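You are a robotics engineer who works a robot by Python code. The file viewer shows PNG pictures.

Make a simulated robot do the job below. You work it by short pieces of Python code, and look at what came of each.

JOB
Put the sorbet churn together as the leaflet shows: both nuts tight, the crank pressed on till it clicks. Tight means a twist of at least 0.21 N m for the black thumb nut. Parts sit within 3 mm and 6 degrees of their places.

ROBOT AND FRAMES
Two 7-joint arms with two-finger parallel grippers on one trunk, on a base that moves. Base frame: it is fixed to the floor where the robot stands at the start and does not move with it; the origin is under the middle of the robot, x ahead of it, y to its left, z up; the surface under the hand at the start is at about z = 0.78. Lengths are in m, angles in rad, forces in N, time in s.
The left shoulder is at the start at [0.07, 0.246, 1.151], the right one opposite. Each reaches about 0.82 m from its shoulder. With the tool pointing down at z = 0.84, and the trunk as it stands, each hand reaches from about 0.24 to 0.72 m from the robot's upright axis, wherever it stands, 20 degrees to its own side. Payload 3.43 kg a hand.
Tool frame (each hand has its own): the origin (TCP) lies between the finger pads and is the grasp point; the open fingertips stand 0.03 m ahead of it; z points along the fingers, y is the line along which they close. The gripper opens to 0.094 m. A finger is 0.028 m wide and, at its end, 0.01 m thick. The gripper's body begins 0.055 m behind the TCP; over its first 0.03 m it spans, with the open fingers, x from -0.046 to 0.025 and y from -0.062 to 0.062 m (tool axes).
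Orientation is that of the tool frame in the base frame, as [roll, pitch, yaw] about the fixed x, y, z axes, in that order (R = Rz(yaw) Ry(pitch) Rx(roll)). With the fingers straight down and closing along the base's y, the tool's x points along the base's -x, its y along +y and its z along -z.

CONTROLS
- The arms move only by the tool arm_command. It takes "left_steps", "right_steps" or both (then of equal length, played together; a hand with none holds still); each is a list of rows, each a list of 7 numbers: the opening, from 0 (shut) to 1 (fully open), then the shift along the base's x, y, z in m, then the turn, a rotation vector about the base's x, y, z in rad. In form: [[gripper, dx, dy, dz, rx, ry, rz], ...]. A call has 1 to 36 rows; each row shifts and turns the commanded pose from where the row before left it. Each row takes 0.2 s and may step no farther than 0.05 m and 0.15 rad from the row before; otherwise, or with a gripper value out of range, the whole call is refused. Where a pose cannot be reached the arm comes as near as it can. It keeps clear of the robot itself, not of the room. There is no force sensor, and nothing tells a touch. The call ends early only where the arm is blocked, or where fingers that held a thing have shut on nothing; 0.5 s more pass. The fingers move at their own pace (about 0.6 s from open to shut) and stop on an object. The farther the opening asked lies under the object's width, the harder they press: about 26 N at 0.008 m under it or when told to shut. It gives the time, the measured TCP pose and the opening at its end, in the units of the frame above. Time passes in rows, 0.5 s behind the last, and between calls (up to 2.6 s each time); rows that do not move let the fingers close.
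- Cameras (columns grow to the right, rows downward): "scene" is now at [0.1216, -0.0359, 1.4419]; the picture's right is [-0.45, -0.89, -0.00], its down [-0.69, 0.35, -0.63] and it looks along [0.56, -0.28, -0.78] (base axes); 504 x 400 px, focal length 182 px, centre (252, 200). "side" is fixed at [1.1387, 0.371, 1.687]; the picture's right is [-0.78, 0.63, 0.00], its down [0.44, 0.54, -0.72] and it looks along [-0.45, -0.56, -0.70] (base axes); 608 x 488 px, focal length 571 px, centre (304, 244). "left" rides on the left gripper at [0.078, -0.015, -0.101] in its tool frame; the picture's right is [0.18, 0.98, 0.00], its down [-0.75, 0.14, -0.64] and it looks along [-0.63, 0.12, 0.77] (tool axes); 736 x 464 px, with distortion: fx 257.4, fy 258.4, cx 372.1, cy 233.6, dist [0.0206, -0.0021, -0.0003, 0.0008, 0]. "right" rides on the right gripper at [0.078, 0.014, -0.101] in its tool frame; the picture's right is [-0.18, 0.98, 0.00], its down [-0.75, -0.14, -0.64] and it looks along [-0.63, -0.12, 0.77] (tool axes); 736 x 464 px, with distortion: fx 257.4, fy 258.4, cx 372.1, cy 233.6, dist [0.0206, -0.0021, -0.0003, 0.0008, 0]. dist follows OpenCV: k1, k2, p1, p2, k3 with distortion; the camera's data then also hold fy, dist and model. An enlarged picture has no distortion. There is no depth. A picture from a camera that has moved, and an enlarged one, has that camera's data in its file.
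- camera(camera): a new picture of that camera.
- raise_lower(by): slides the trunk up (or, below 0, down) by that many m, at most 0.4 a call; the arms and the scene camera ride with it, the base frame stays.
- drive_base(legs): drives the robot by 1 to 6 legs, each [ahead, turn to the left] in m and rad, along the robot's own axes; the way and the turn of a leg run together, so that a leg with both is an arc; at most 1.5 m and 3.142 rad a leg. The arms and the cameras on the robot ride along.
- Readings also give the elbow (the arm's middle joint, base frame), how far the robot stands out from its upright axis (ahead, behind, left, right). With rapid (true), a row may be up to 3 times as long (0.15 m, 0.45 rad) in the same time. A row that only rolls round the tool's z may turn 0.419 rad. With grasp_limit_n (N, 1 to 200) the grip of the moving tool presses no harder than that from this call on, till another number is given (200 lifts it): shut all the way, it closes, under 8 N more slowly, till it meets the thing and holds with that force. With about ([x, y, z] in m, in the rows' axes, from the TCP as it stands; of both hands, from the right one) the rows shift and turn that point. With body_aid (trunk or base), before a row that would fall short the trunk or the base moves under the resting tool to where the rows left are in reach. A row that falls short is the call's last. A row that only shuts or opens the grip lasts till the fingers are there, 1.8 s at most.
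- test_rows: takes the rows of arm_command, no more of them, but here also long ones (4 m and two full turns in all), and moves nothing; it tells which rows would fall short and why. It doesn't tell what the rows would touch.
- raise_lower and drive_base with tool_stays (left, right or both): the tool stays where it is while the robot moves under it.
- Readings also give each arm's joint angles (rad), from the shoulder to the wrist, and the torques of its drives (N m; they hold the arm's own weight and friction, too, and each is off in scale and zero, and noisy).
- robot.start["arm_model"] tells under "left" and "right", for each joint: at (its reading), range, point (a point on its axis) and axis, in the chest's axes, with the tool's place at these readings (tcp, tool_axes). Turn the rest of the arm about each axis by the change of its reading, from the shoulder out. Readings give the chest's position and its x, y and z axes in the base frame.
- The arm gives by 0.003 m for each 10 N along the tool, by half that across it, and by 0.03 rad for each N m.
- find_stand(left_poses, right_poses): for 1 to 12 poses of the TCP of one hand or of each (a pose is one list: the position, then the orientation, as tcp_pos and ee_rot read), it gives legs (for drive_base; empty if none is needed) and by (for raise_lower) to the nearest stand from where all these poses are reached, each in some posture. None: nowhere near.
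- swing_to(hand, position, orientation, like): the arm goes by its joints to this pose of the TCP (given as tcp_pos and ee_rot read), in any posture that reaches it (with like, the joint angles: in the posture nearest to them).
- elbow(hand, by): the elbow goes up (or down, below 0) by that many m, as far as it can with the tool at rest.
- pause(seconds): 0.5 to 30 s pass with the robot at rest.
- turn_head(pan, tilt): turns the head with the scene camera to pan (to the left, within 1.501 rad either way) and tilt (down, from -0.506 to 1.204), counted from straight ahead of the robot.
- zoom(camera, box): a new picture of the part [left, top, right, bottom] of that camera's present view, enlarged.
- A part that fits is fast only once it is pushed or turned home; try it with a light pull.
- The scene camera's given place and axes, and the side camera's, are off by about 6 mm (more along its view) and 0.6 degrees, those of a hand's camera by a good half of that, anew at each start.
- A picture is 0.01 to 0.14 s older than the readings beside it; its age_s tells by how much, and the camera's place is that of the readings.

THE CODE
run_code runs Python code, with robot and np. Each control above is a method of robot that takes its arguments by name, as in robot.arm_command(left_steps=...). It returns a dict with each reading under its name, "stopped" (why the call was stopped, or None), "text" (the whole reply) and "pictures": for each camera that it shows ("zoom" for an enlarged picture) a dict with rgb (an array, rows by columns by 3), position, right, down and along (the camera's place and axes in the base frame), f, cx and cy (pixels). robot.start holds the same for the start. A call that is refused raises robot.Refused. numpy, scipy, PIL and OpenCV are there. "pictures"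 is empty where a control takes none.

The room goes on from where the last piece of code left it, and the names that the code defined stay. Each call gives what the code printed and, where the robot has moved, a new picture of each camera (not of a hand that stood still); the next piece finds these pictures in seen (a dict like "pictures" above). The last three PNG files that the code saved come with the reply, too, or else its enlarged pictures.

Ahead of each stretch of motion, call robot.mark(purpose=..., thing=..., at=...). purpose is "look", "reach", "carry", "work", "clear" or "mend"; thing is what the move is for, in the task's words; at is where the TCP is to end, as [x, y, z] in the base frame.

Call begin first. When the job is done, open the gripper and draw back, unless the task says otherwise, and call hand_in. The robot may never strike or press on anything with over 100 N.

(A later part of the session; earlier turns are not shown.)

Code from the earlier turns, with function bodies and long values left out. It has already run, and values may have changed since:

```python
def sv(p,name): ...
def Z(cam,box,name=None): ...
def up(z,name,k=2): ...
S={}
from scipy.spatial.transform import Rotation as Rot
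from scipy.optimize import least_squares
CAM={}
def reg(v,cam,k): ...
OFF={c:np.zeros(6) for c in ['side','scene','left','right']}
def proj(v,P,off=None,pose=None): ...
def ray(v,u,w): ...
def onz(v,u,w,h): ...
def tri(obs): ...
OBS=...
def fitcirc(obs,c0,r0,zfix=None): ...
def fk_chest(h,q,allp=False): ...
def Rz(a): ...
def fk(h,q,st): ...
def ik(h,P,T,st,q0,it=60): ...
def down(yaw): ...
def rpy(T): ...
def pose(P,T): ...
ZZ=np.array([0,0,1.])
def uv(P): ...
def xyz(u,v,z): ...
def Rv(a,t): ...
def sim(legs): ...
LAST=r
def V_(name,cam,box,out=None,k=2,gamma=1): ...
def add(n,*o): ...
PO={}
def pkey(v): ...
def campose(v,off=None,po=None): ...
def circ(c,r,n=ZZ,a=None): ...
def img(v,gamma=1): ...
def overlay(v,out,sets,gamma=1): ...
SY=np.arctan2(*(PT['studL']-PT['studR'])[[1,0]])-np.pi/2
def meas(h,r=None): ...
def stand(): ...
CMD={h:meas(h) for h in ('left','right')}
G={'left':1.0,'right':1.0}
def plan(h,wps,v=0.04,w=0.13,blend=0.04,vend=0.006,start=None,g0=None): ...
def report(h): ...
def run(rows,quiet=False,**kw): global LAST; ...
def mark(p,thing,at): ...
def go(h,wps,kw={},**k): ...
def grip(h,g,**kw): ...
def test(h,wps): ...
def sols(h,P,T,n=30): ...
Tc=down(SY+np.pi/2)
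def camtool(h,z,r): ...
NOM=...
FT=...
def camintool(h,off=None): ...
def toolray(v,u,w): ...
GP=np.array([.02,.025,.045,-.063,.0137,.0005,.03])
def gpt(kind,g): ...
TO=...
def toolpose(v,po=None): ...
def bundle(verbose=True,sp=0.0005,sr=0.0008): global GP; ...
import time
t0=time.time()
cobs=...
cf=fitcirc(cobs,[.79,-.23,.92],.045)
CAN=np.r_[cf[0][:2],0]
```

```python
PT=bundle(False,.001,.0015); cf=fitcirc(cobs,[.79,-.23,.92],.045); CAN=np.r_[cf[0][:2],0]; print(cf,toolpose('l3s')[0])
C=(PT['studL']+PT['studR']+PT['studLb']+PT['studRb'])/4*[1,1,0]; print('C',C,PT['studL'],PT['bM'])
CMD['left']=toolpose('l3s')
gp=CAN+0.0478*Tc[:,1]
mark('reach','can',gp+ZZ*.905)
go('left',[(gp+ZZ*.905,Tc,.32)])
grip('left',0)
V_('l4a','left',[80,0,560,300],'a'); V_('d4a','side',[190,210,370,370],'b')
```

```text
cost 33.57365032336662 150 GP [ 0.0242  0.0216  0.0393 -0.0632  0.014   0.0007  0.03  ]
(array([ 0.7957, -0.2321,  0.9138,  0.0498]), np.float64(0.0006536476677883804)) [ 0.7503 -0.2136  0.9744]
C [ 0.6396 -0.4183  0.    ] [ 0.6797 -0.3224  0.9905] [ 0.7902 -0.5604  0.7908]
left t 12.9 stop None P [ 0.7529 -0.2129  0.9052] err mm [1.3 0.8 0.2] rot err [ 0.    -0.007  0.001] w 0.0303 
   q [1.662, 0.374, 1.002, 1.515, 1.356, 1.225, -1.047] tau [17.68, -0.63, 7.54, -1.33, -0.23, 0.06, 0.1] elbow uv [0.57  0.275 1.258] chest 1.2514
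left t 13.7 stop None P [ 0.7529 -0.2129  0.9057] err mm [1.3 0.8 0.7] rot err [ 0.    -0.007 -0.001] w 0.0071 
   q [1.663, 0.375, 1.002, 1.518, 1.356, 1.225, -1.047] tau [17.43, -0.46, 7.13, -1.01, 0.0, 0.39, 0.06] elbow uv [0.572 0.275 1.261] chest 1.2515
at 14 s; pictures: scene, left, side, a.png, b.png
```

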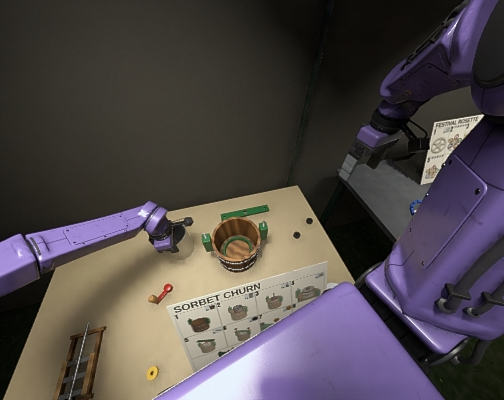

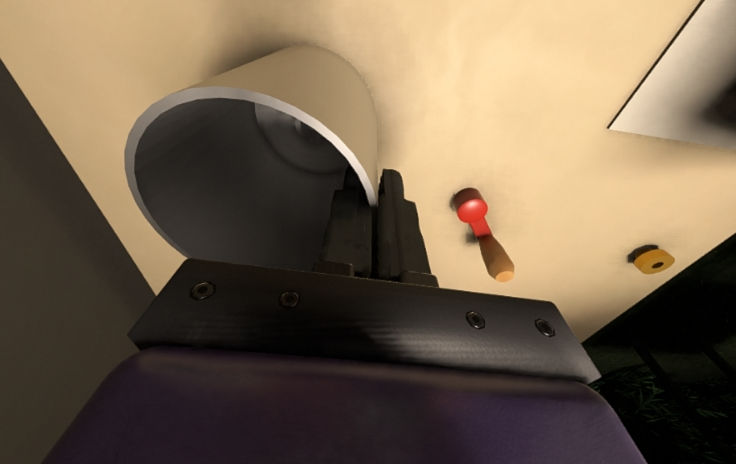

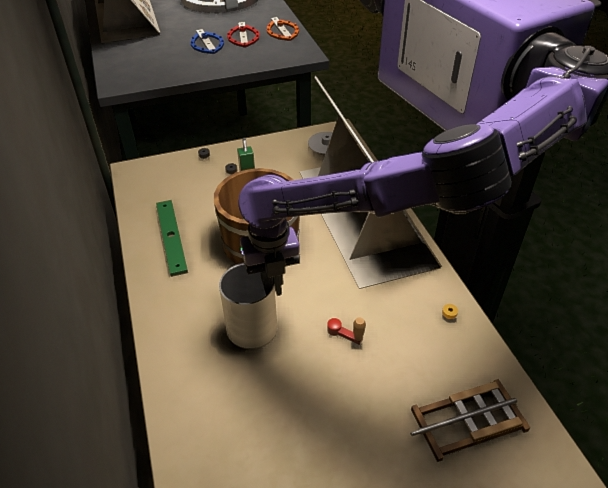

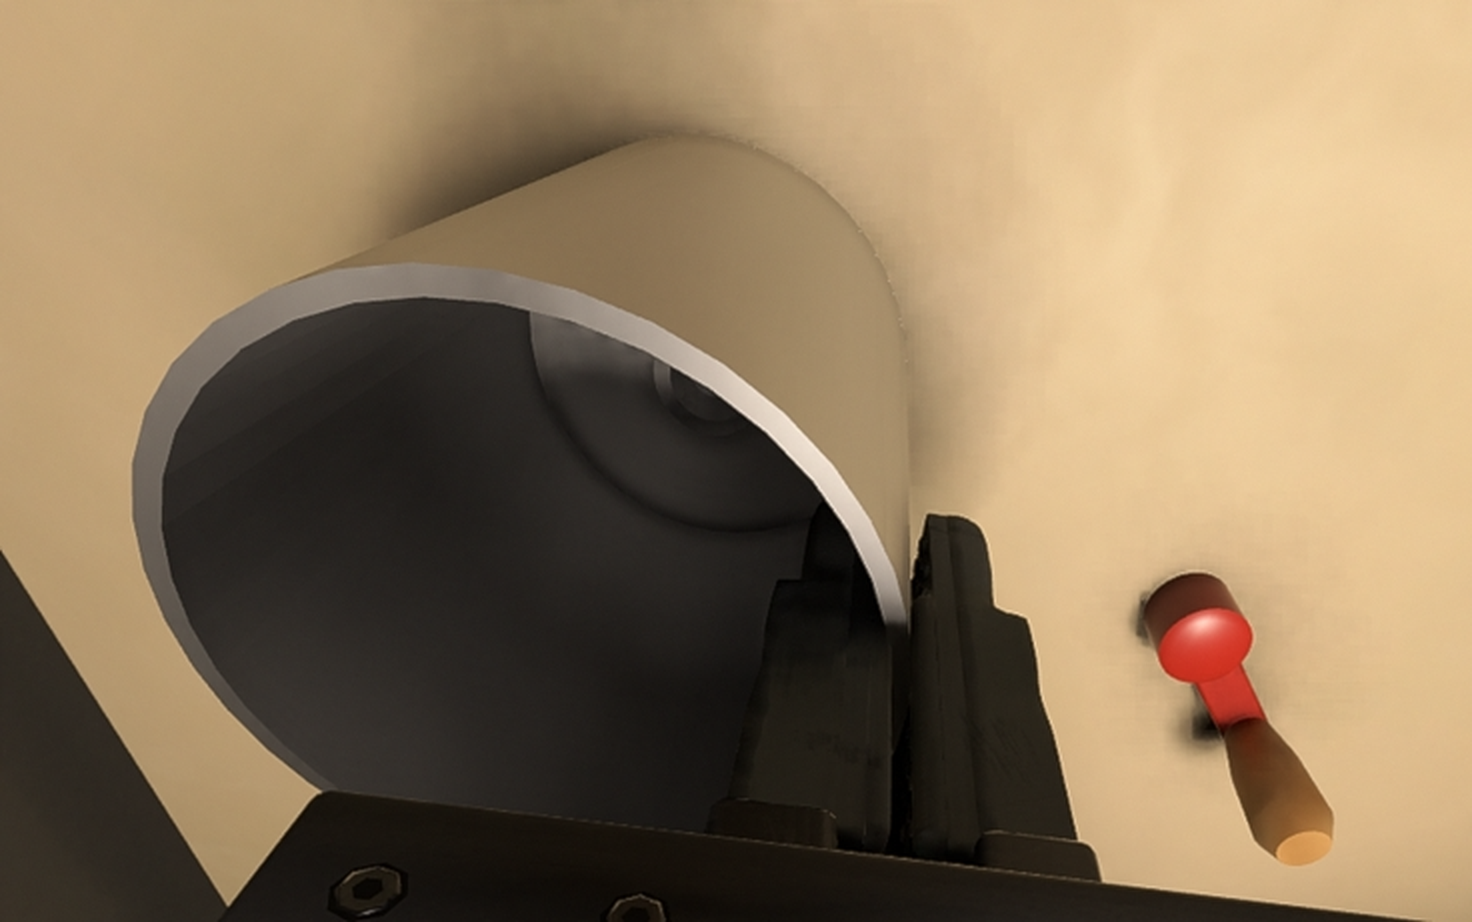

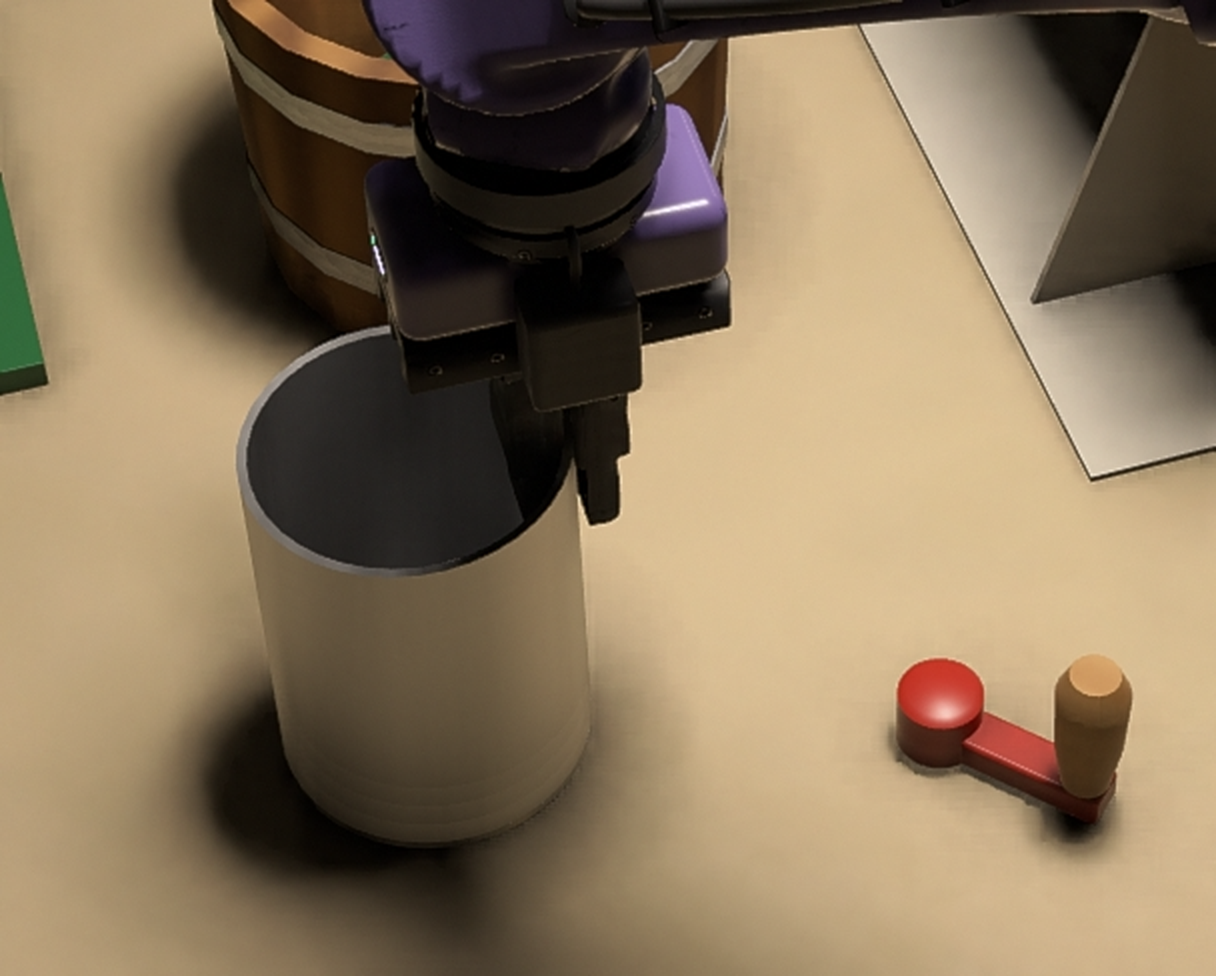

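```python
pp=C+0.0478*Tc[:,1]
mark('carry','can',pp+ZZ*.92)
go('left',[(gp+ZZ*1.15,Tc,0),(pp+ZZ*1.15,Tc,0),(pp+ZZ*1.085,Tc,0)],blend=.035)
V_('l5a','left',[80,0,560,300],'a'); V_('d5a','side',[170,70,350,230],'b'); V_('r5a','right',[520,20,736,330],'c')
```

```text
left t 17.6 stop None P [ 0.5946 -0.4004  1.0853] err mm [-0.9 -0.4  0.3] rot err [ 0.002 -0.     0.002] w 0.0071 
   q [1.977, -0.075, 1.279, 1.541, 1.555, 1.536, -0.75] tau [16.72, 3.58, 9.27, -4.25, -0.37, 0.17, 0.03] elbow uv [0.582 0.143 1.358] chest 1.2515
at 18 s; pictures: scene, left, side, a.png, b.png, c.png
```

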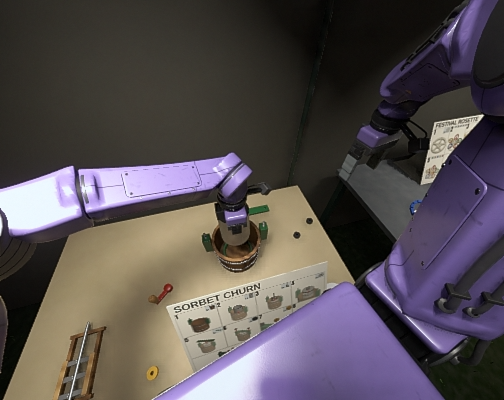

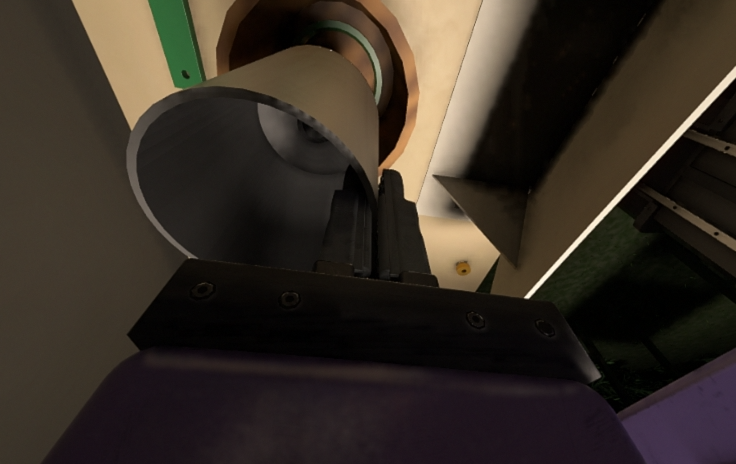

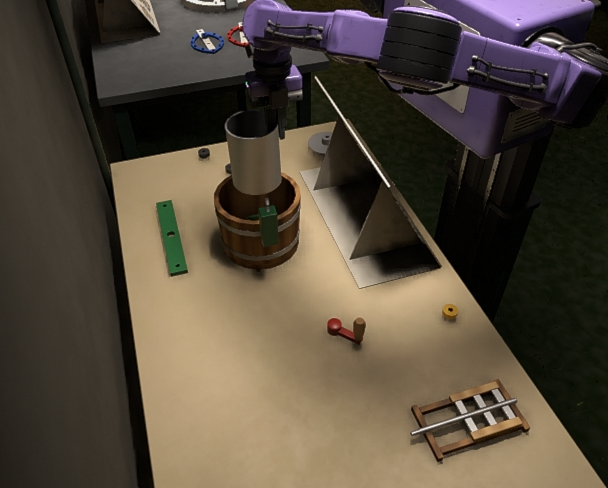

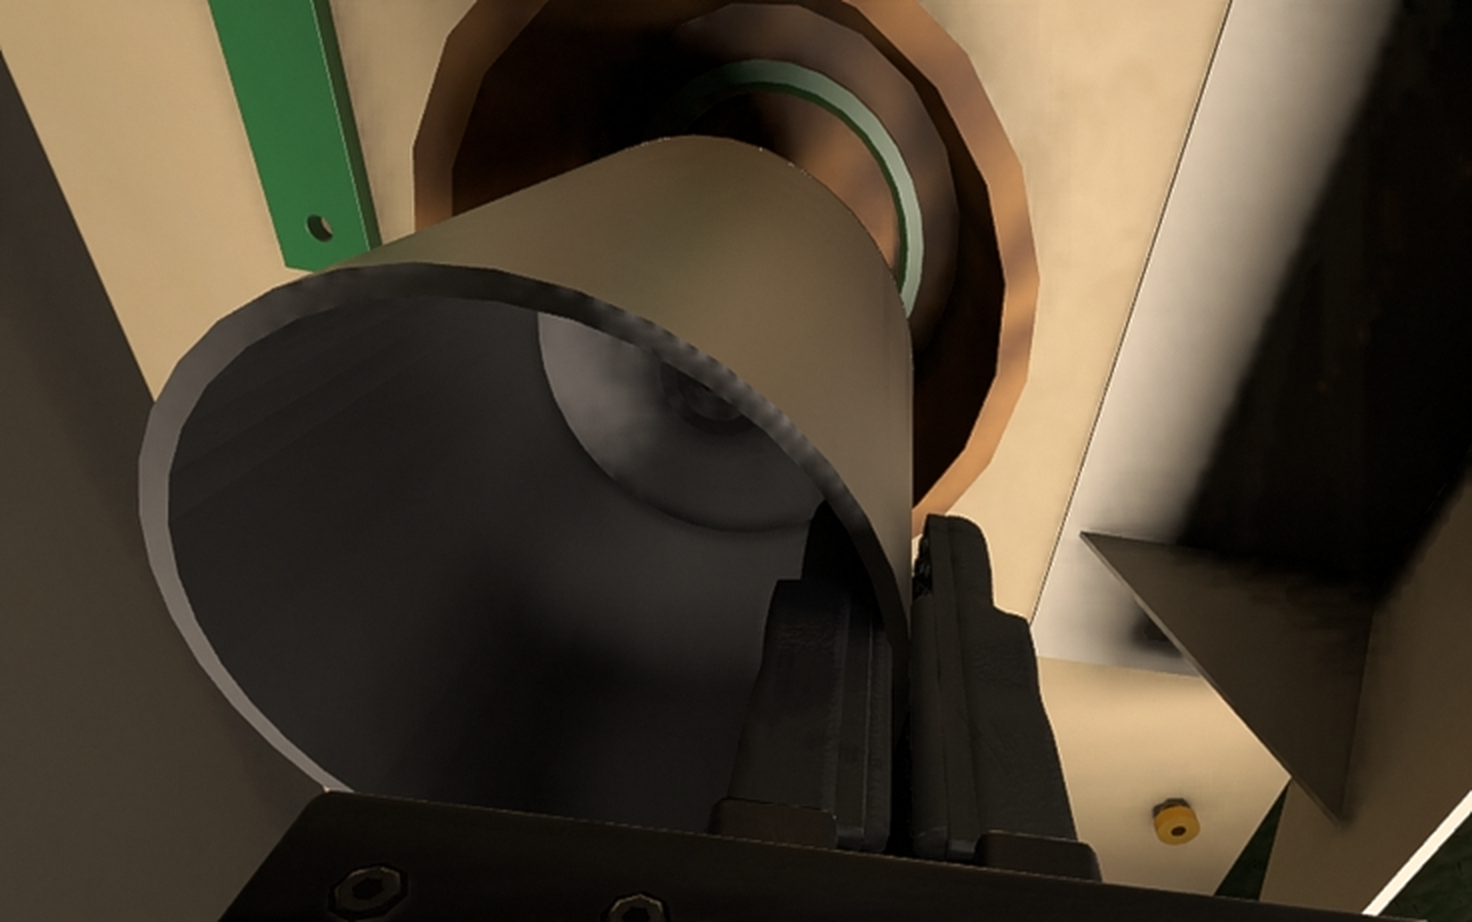

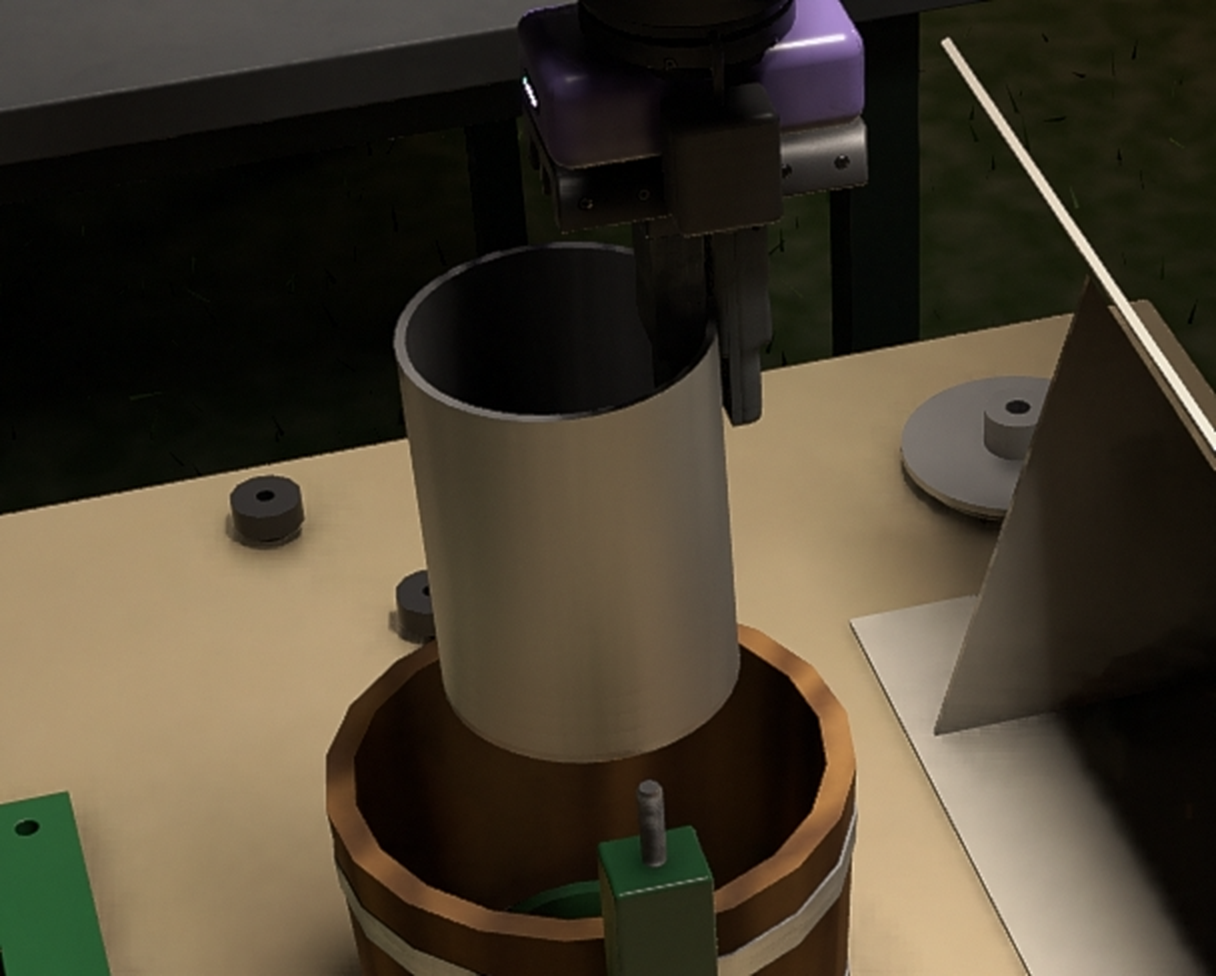

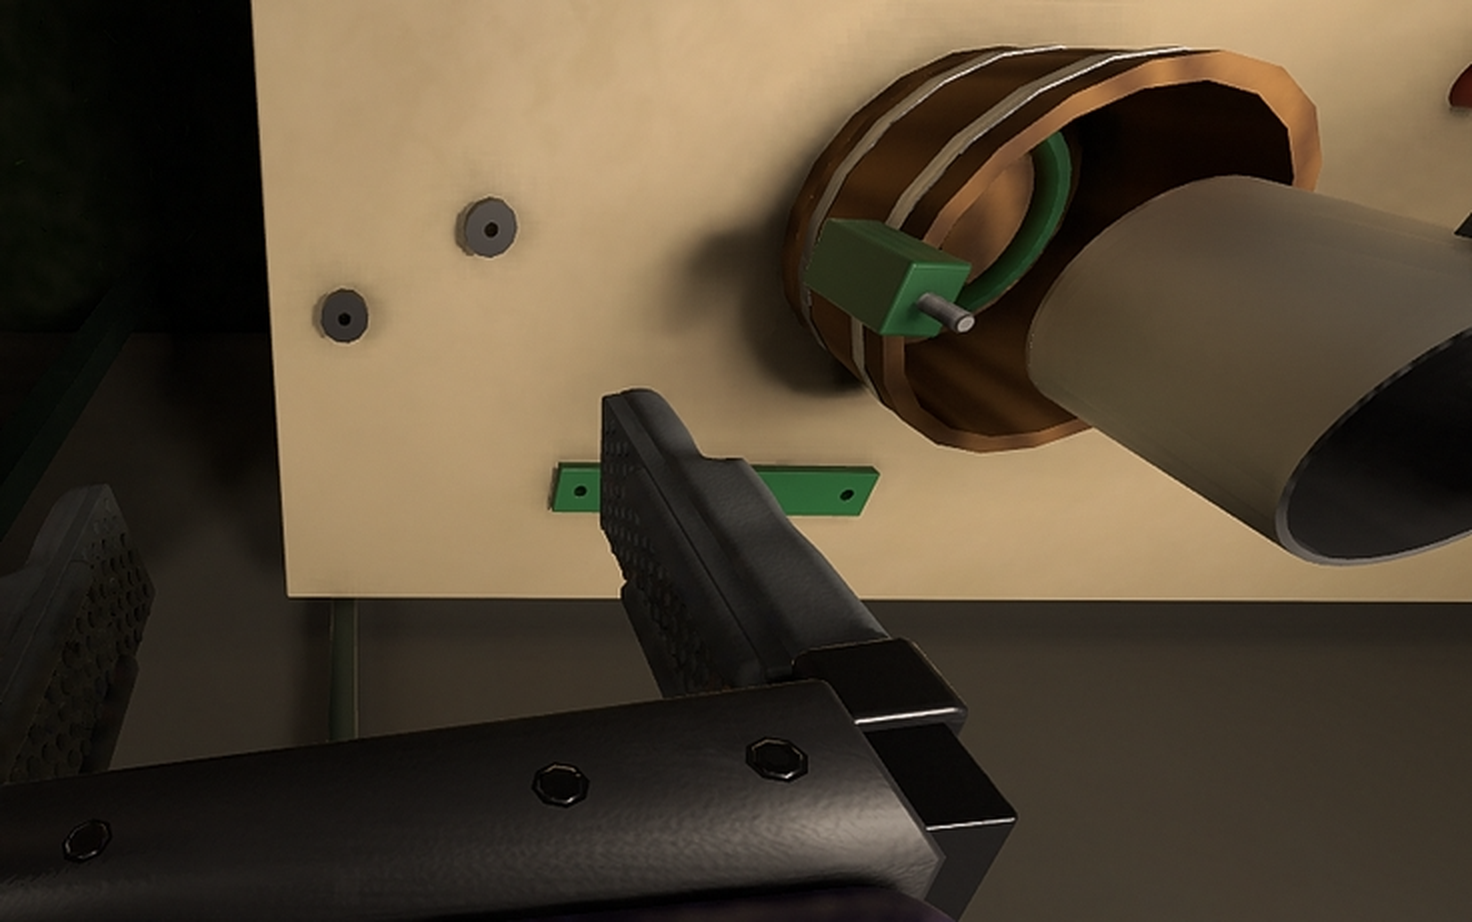

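```python
def fitaxis(obs,P0,prior=0.2):
    """obs: (view,u,w,h,r): pixel on the circle of radius r at height h along the axis. returns base point, axis"""
    rays=[ray(v,u,w) for v,u,w,h,r in obs]
    def res(x):
        n=np.array([x[3],x[4],1]); n/=np.linalg.norm(n); out=[]
        for (p,d),(v,u,w,h,r) in zip(rays,obs):
            Q=circ(x[:3]+h*n,r,n,np.linspace(0,2*np.pi,1440)); D=np.linalg.norm(np.cross(Q-p,d),axis=1)
            c=x[:3]+h*n; X=p+d*((c-p)@n)/(d@n)
            out.append(D.min()*np.sign(np.linalg.norm(X-c)-r))
        return np.r_[out,x[3:]*0.0003/prior]*1000
    s=least_squares(res,np.r_[P0,0,0],x_scale=[.001]*3+[.01]*2,diff_step=None,loss='soft_l1',f_scale=.3)
    n=np.array([s.x[3],s.x[4],1]); return s.x[:3],n/np.linalg.norm(n),s.fun[:-2].round(1)
H=.1335
o=[('d5a',u,w,H,.0498) for u,w in [(394,342),(565,241),(545,421),(470,260),(440,400),(670,392)]]+[('d5a',u,w,0.001,.0495) for u,w in [(585,762),(500,744),(680,739)]]+[('r5a',u,w,0.001,.0495) for u,w in [(1028,350),(1230,176),(1090,241)]]+[('r5a',u,w,H,.0498) for u,w in [(1275,518),(1345,565),(1360,393)]]
print(fitaxis(o,C+ZZ*.96),C)
o2=[('l5a',u,w,H,.0498) for u,w in [(139,490),(415,262),(250,716),(650,323),(200,340)]]+[('l5a',u,w,0.001,.0495) for u,w in [(695,135),(850,213),(900,295)]]
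print(fitaxis(o2,C+ZZ*.96)); print(fitaxis(o+o2,C+ZZ*.96))
print('ring',fitcirc([('l5a',760,58),('l5a',925,245),('l5a',865,103),('l5a',910,315),('l5a',700,75)],[.64,-.41,.8],.06,.812),proj('l5a',PT['bL']),proj('l5a',PT['bush']))
```

```text
(array([ 0.638 , -0.4167,  0.9584]), array([ 0.0099, -0.0065,  0.9999]), array([-0. ,  0.5,  0.1,  0.3,  0. ,  1.1,  0.1, -1.1,  0.5, -0.8, -0.2,  0.1,  0.2,  0.8,  0.2])) [ 0.6396 -0.4183  0.    ]
(array([ 0.6376, -0.417 ,  0.9575]), array([ 0.0174, -0.0045,  0.9998]), array([ 0.2,  0.1, -0.1, -0.1, -0. ,  0.2, -0.4,  0.2]))
(array([ 0.6377, -0.417 ,  0.9583]), array([ 0.012 , -0.0048,  0.9999]), array([ 0. ,  0.4, -0. ,  0.2, -0.1,  1.1,  0.2, -1. ,  0.7, -1. , -0.4, -0.2,  0.2,  0.8,  0.3,  0. ,  0.1, -0.6, -0.2, -0. ,  0.3, -0.2,  0.3]))
ring (array([ 0.6396, -0.4182,  0.812 ,  0.0594]), np.float64(0.00015472267632303527)) [321.0701 225.0066] [1179.22    830.1582]
at 18 s; pictures: none, as the robot has not moved
```

```python
def align(h,B,n,Bt,nt=ZZ,yaw=0):
    ax=np.cross(n,nt); R=Rz(yaw)@Rot.from_rotvec(ax/max(np.linalg.norm(ax),1e-9)*np.arctan2(np.linalg.norm(ax),n@nt)).as_matrix()
    P,T=CMD[h]; return Bt+R@(P-B),R@T
B,n,_=fitaxis(o+o2,C+ZZ*.96)
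P,T=align('left',B,n,C+ZZ*.7945)
mark('carry','can',P)
go('left',[(P+ZZ*.09,T,0),(P,T,0)],v=.025,vend=.002)
V_('l6a','left',[80,0,560,300],'a',gamma=.6); V_('d6a','side',[190,140,330,260],'b'); V_('s6a','scene',[192,200,282,275],'c',2.5)
```

```text
left t 19.9 stop None P [ 0.595  -0.4009  0.9212] err mm [-0.9 -0.2  0.6] rot err [ 0.002 -0.007  0.002] w 0.0071 
   q [1.674, -0.173, 1.072, 1.449, 1.382, 1.267, -0.586] tau [15.08, 0.21, 8.04, -2.12, -0.26, 0.07, 0.01] elbow uv [0.603 0.121 1.268] chest 1.2516
at 20 s; pictures: scene, left, side, a.png, b.png, c.png
```

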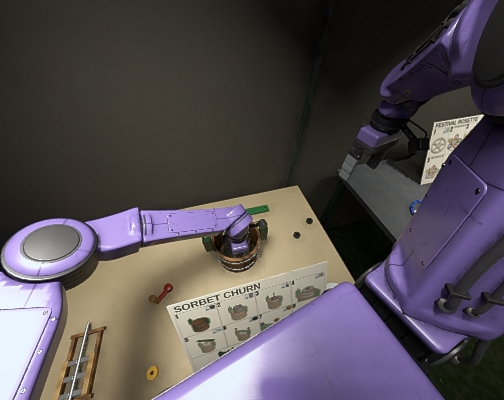

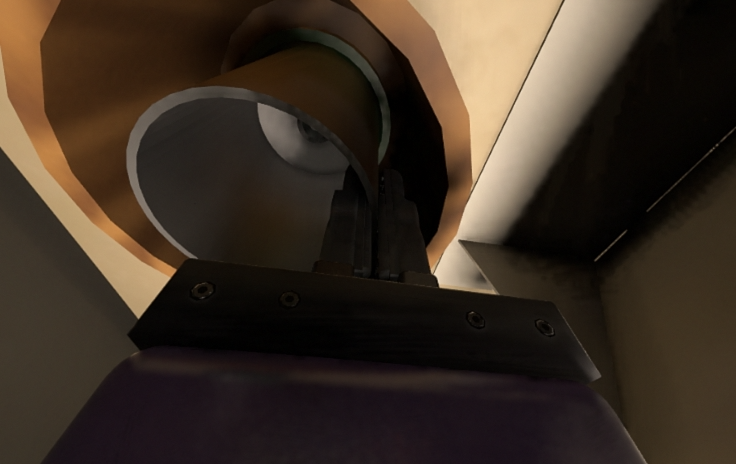

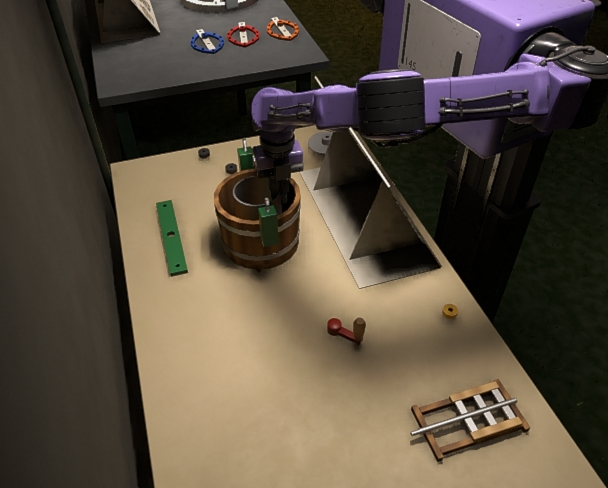

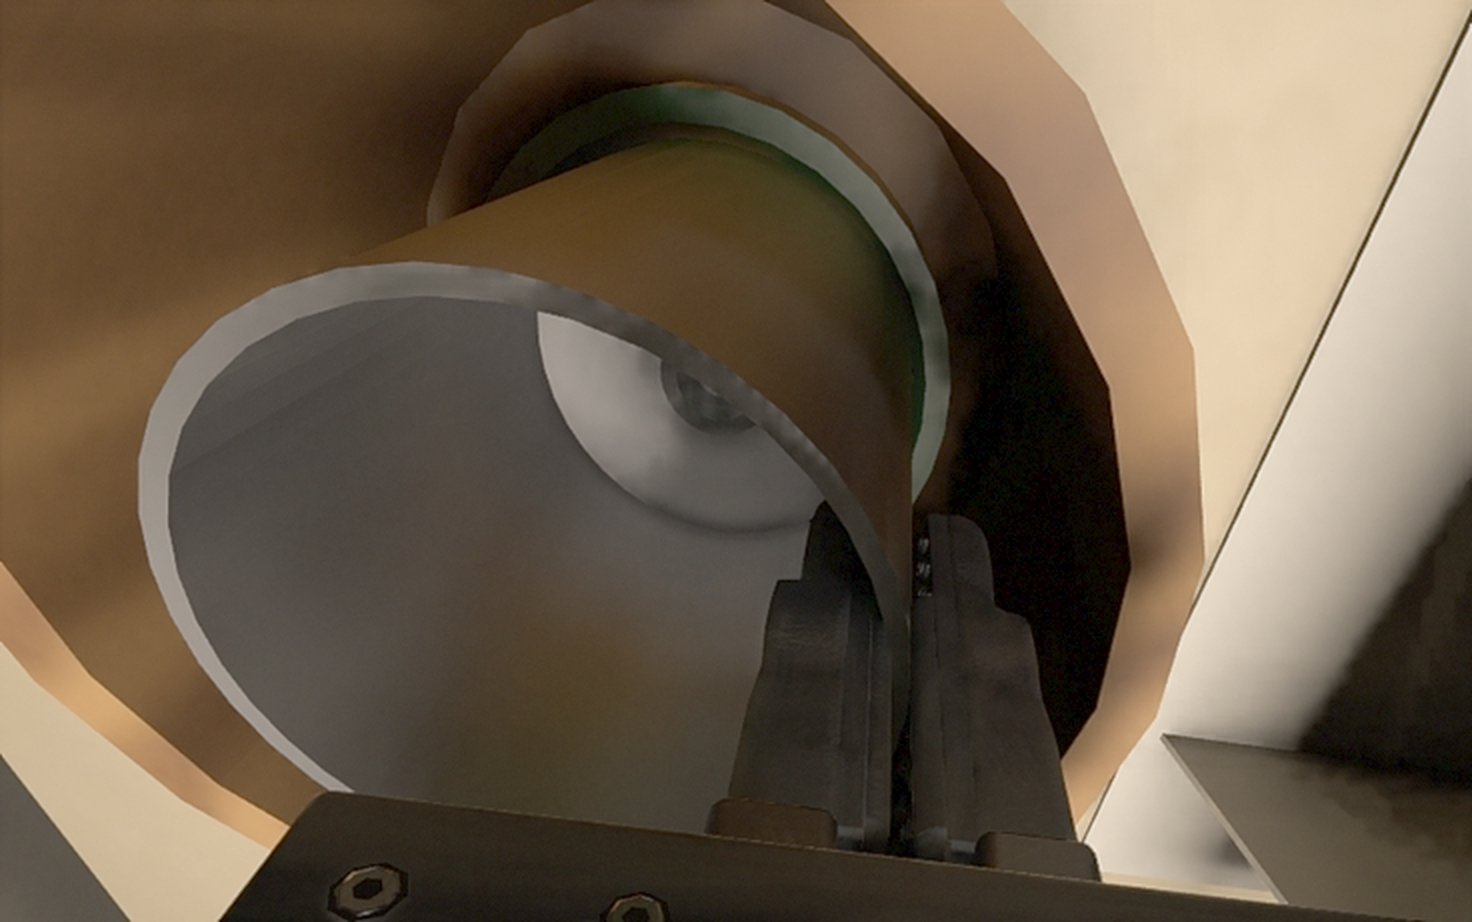

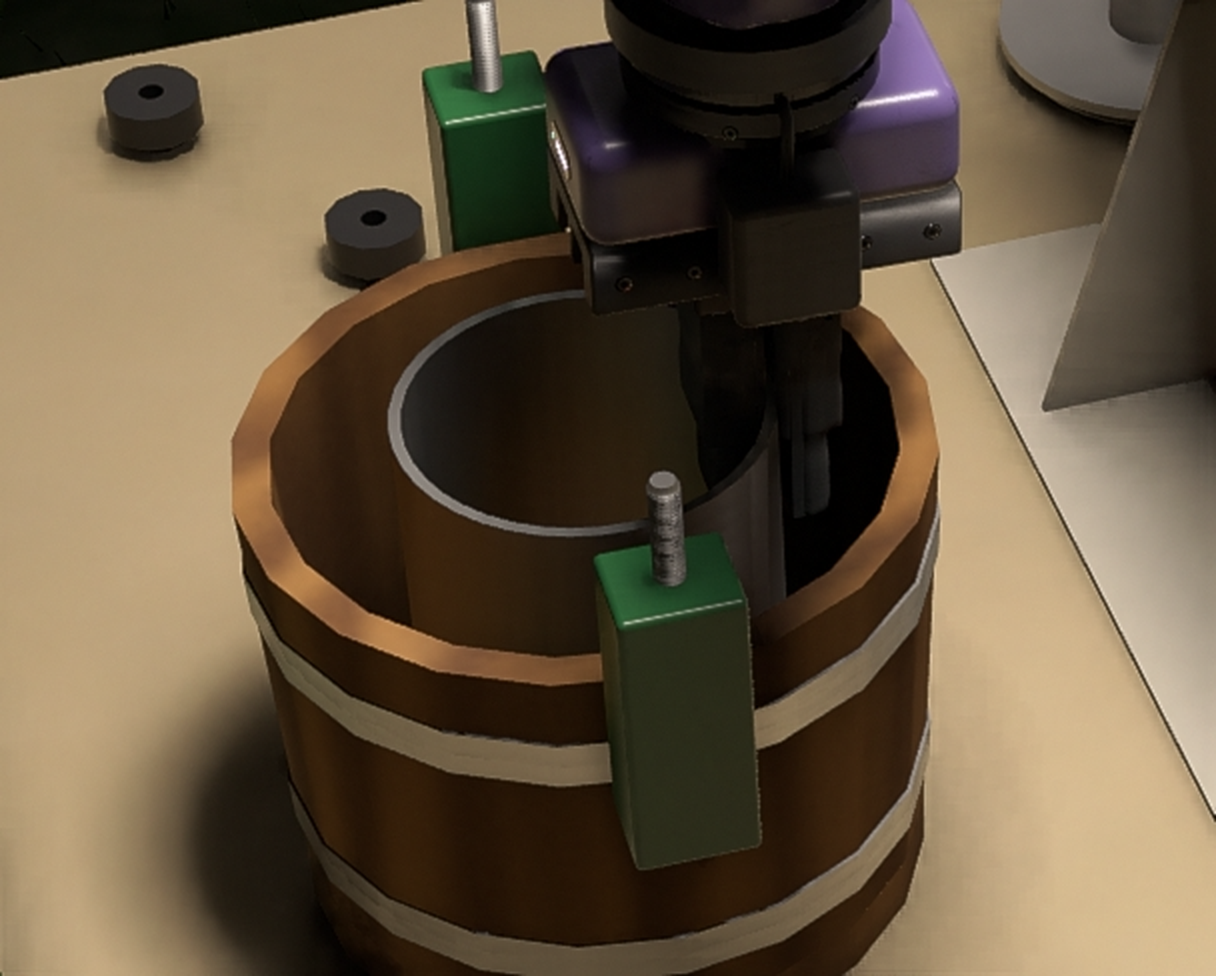

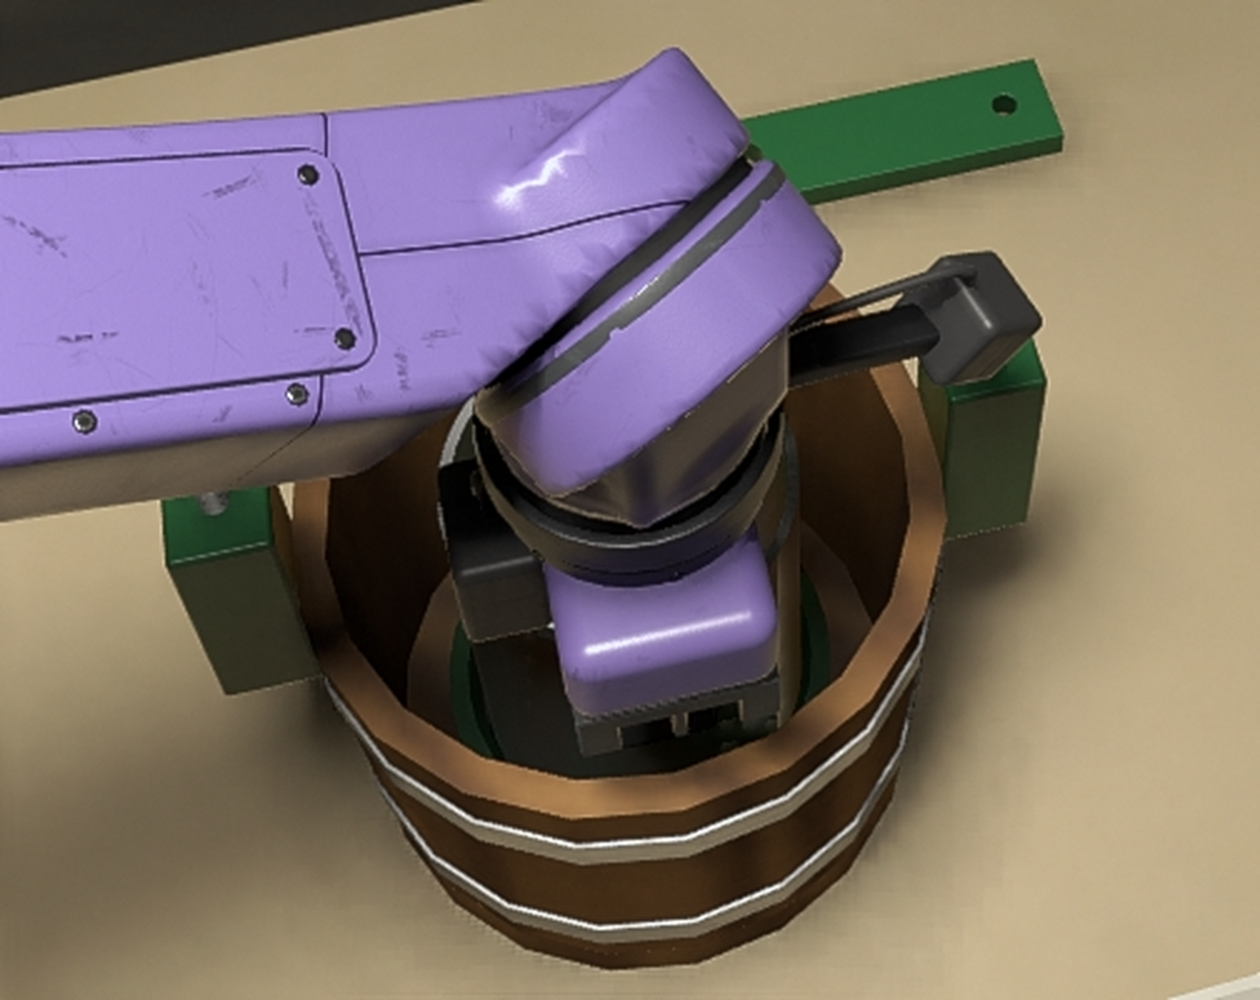

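```python
def nudge(h,d,n=2,rot=(0,0,0),g=None,**kw):
    return run({h:[[float(x) for x in [G[h] if g is None else g,*(np.array(d)/n),*(np.array(rot)/n)]]]*n},**kw)
nudge('left',[0,0,-.003],2)
V_('l7a','left',[80,0,560,300],'a',gamma=.6)
```

```text
left t 20.6 stop None P [ 0.595  -0.4009  0.9212] err mm [-0.9 -0.2  3.6] rot err [ 0.002 -0.007  0.002] w 0.0071 
   q [1.674, -0.173, 1.072, 1.447, 1.382, 1.267, -0.588] tau [12.31, -0.97, 5.86, -1.94, -0.26, -0.06, 0.02] elbow uv [0.603 0.121 1.268] chest 1.2501
at 21 s; pictures: scene, side, a.png
```

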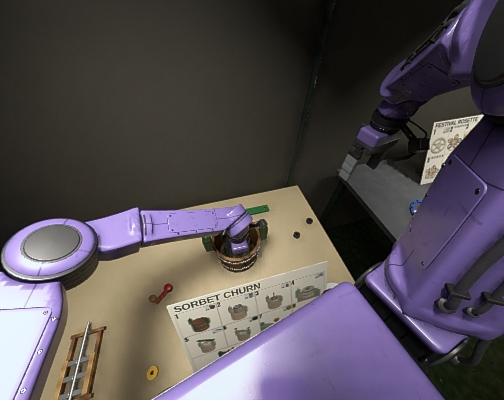

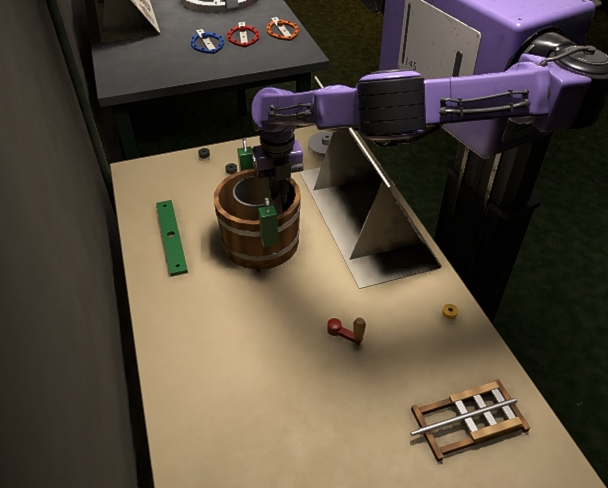

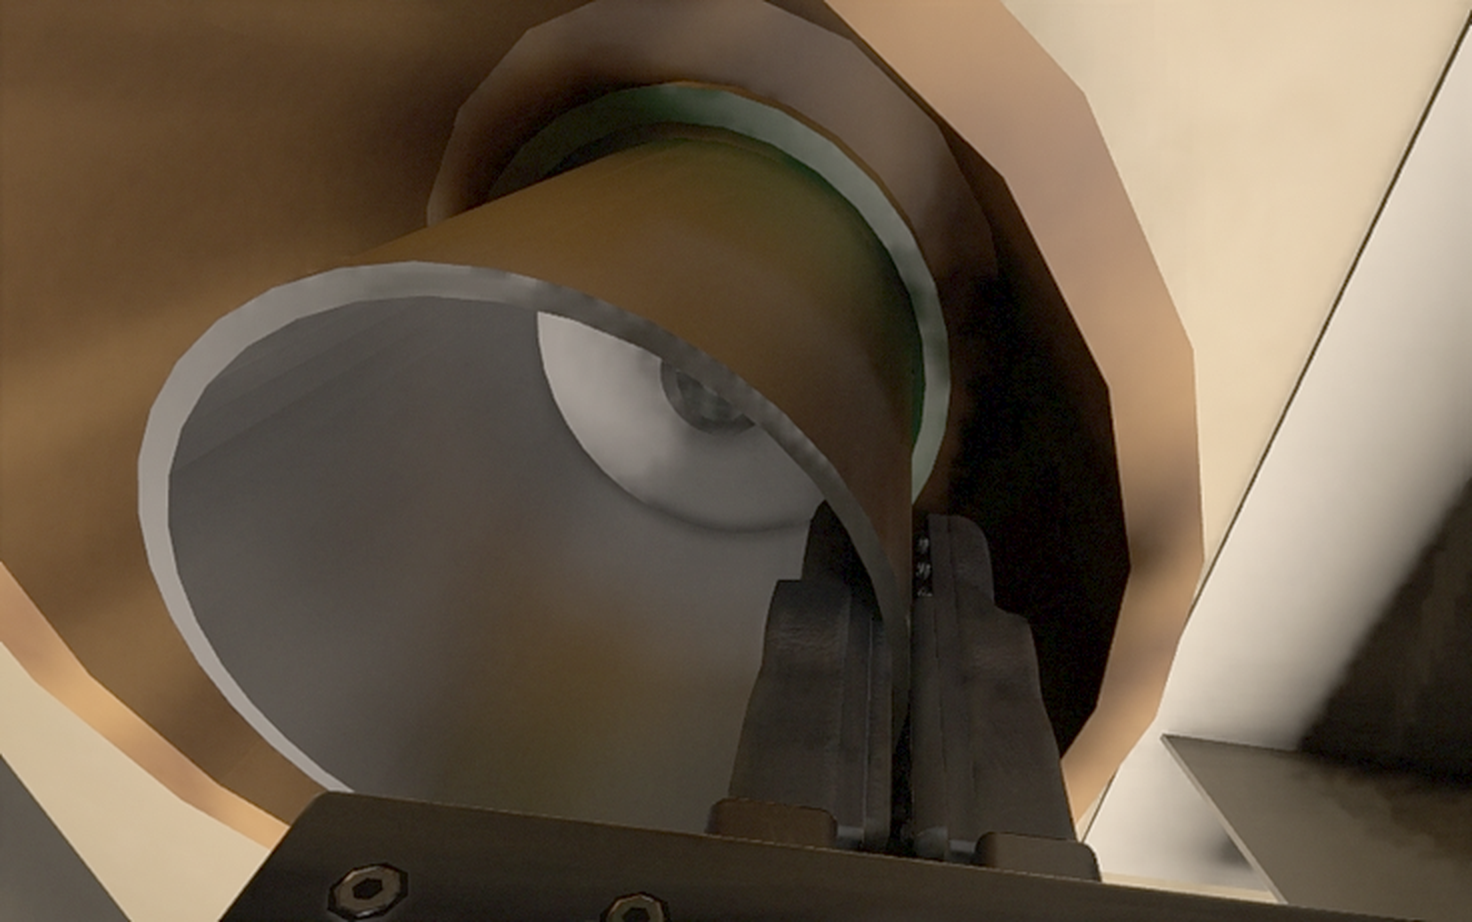

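```python
for pt in [(925,412),(872,435),(868,460)]:
    p,d=toolray('l3c',*pt); print(p+d*(0.014-p[0])/d[0],p+d*(0.012-p[0])/d[0])
p,d=toolray('l3c',810,690); print(p+d*(0.0157-p[1])/d[1])
DT=PT['dtip'].copy(); DB=PT['dbot'].copy(); e=(DT-DB); e[2]=0; DL=np.linalg.norm(e); e/=DL; f=np.cross(ZZ,e); DY=np.arctan2(e[1],e[0]); print(DT,DB,DL,DY)
sl=lambda P:np.array([(DT-P)@e,(P-DT)@f,P[2]])
print([sl(onz('dash',*p,.794)) for p in [(102,400),(144,387),(336,858),(381,847),(186,457),(344,762)]])
print([sl(onz('dash',*p,.803)) for p in [(430,310),(830,186),(1062,555),(645,692),(538,470)]])
AL=np.radians(45); Td=Rv(f,AL)@down(DY+np.pi)
Pd=DT-e*0.058-Td@np.array([0.0068,0,0.0228]); print(Pd,uv(Pd))
HDG=SY-np.radians(38)
Tp=Rz(HDG)@Rv([0,1,0],AL-np.pi/2)@down(np.pi)
bot_tool=Td.T@(DB-Pd); Pp=C+ZZ*.800-Tp@bot_tool; print(Pp,uv(Pp),uv(Pp-.19*Tp[:,2]))
P0=CMD['left'][0]
W=[(P0+ZZ*.14,None,.22),(xyz(.66,.15,1.06),Rv(f,.25)@down(DY+2.4),.25),(Pd+ZZ*.07,Td,.27),(Pd,Td,.27),(Pd+ZZ*.1,Td,0),(xyz(.66,.25,1.14),Rz(DY-.2)@Rv([0,1,0],AL-1.2)@down(np.pi),0),(Pp+ZZ*.22,Tp,0),(Pp,Tp,0)]
test('left',W)
q=np.array(LAST['left_joint angles'])
for i,(P,T) in enumerate(plan('left',W)[1]):
    q,er=ik('left',P,T,stand(),q)
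    if i%4==0: print(q.round(2),round(er,4),uv(fk('left',q,stand())[2][3]).round(2),uv(fk('left',q,stand())[2][5]).round(3))
```

```text
[0.014  0.0158 0.0039] [0.012  0.0168 0.0073]
[0.014  0.0123 0.0004] [0.012  0.0131 0.0037]
[ 0.014   0.0118 -0.0023] [0.012  0.0126 0.0009]
[-0.0132  0.0157  0.0099]
[0.7232 0.1247 0.7989] [0.5378 0.1951 0.7986] 0.19829622936311656 -0.3627431983765247
[array([ 0.025, -0.049,  0.794]), array([ 0.0341, -0.049 ,  0.794 ]), array([0.0252, 0.0499, 0.794 ]), array([0.034 , 0.0506, 0.794 ]), array([ 0.0352, -0.0325,  0.794 ]), array([0.0353, 0.0336, 0.794 ])]
[array([ 0.0923, -0.0423,  0.803 ]), array([ 0.1829, -0.0422,  0.803 ]), array([0.1817, 0.0427, 0.803 ]), array([0.0919, 0.0423, 0.803 ]), array([ 0.0954, -0.0045,  0.803 ])]
[0.6796 0.1413 0.8198] [0.5847 0.374  0.8198]
[ 0.6292 -0.3999  0.9516] [ 0.7304 -0.1497  0.9516] [ 0.627  -0.0638  1.086 ]
every row is in reach
[ 1.69 -0.16  1.09  1.46  1.4   1.28 -0.6 ] 0.0 [0.6  0.12 1.27] [ 0.697 -0.162  1.121]
[ 1.93 -0.03  1.24  1.6   1.51  1.48 -0.66] 0.0 [0.59 0.16 1.34] [ 0.698 -0.143  1.243]
[ 2.01  0.42  1.12  1.9   1.54  1.55 -0.47] 0.0 [0.54 0.28 1.35] [0.703 0.007 1.247]
[ 2.11  0.8   0.89  1.97  1.51  1.69 -0.46] 0.0 [0.47 0.37 1.35] [0.708 0.162 1.228]
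[ 1.98  0.86  0.63  1.74  1.44  1.78 -0.44] 0.0001 [0.46 0.38 1.31] [0.718 0.279 1.114]
[ 1.6   0.75  0.58  1.26  1.53  1.77 -0.49] 0.0001 [0.5  0.37 1.23] [0.719 0.374 0.982]
[ 1.98  0.92  0.52  1.59  1.43  1.84 -0.43] 0.0 [0.45 0.39 1.3 ] [0.71  0.361 1.091]
[ 2.39  1.25  0.57  2.03  1.25  1.72 -0.21] 0.0 [0.35 0.42 1.31] [0.654 0.311 1.223]
[ 2.6   1.47  0.71  2.3   1.15  1.57 -0.05] 0.0 [0.3  0.43 1.28] [0.593 0.267 1.306]
[2.46 1.08 0.89 2.38 1.31 1.11 0.41] 0.0 [0.38 0.4  1.36] [0.594 0.15  1.314]
[2.29 0.59 1.13 2.24 1.21 0.87 0.8 ] 0.0 [0.48 0.32 1.41] [0.611 0.022 1.31 ]
[2.12 0.25 1.15 2.06 0.9  0.77 1.09] 0.0 [0.55 0.23 1.39] [ 0.627 -0.064  1.253]
[1.78 0.16 1.   1.96 0.37 0.79 1.35] 0.0 [0.59 0.22 1.3 ] [ 0.627 -0.064  1.114]
at 21 s; pictures: scene, side
```

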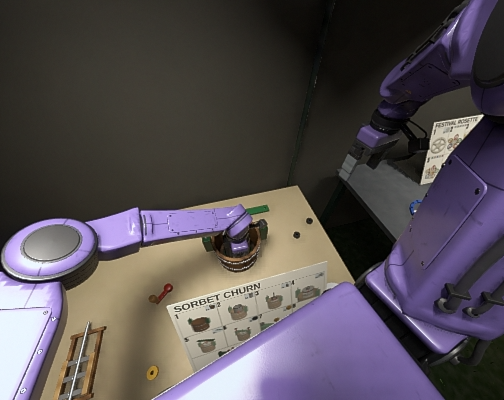

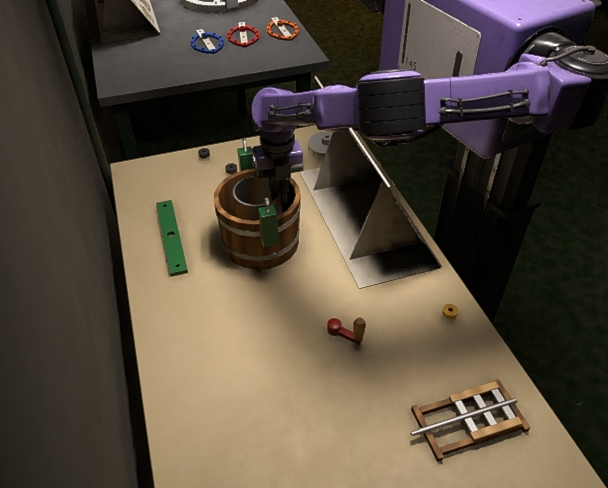

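```python
Pd=DT-e*0.049-Td@np.array([0.0048,0,0.0208])
P0=CMD['left'][0]
mark('clear','can',P0+ZZ*.14)
grip('left',.22,quiet=True)
mark('reach','dasher',Pd)
go('left',[(P0+ZZ*.16,None,.22),(xyz(.66,.15,1.06),Rv(f,.3)@down(DY+2.55),.27),(Pd+ZZ*.09,Td,.29),(Pd+ZZ*.035,Td,.29)])
V_('l8a','left',[220,20,520,220],'a'); V_('d8a','side',[370,340,540,480],'b'); V_('s8a','scene',[192,200,282,275],'c',2.5)
```

```text
left t 26.6 stop None P [0.6884 0.1375 0.8536] err mm [ 0.4 -0.6  1.6] rot err [ 0.003  0.002 -0.003] w 0.0271 
   q [1.607, 0.73, 0.578, 1.232, 1.543, 1.789, -0.517] tau [15.48, -1.84, 4.1, -3.27, -0.05, 0.76, 0.04] elbow uv [0.502 0.36  1.234] chest 1.2503
at 27 s; pictures: scene, left, side, a.png, b.png, c.png
```

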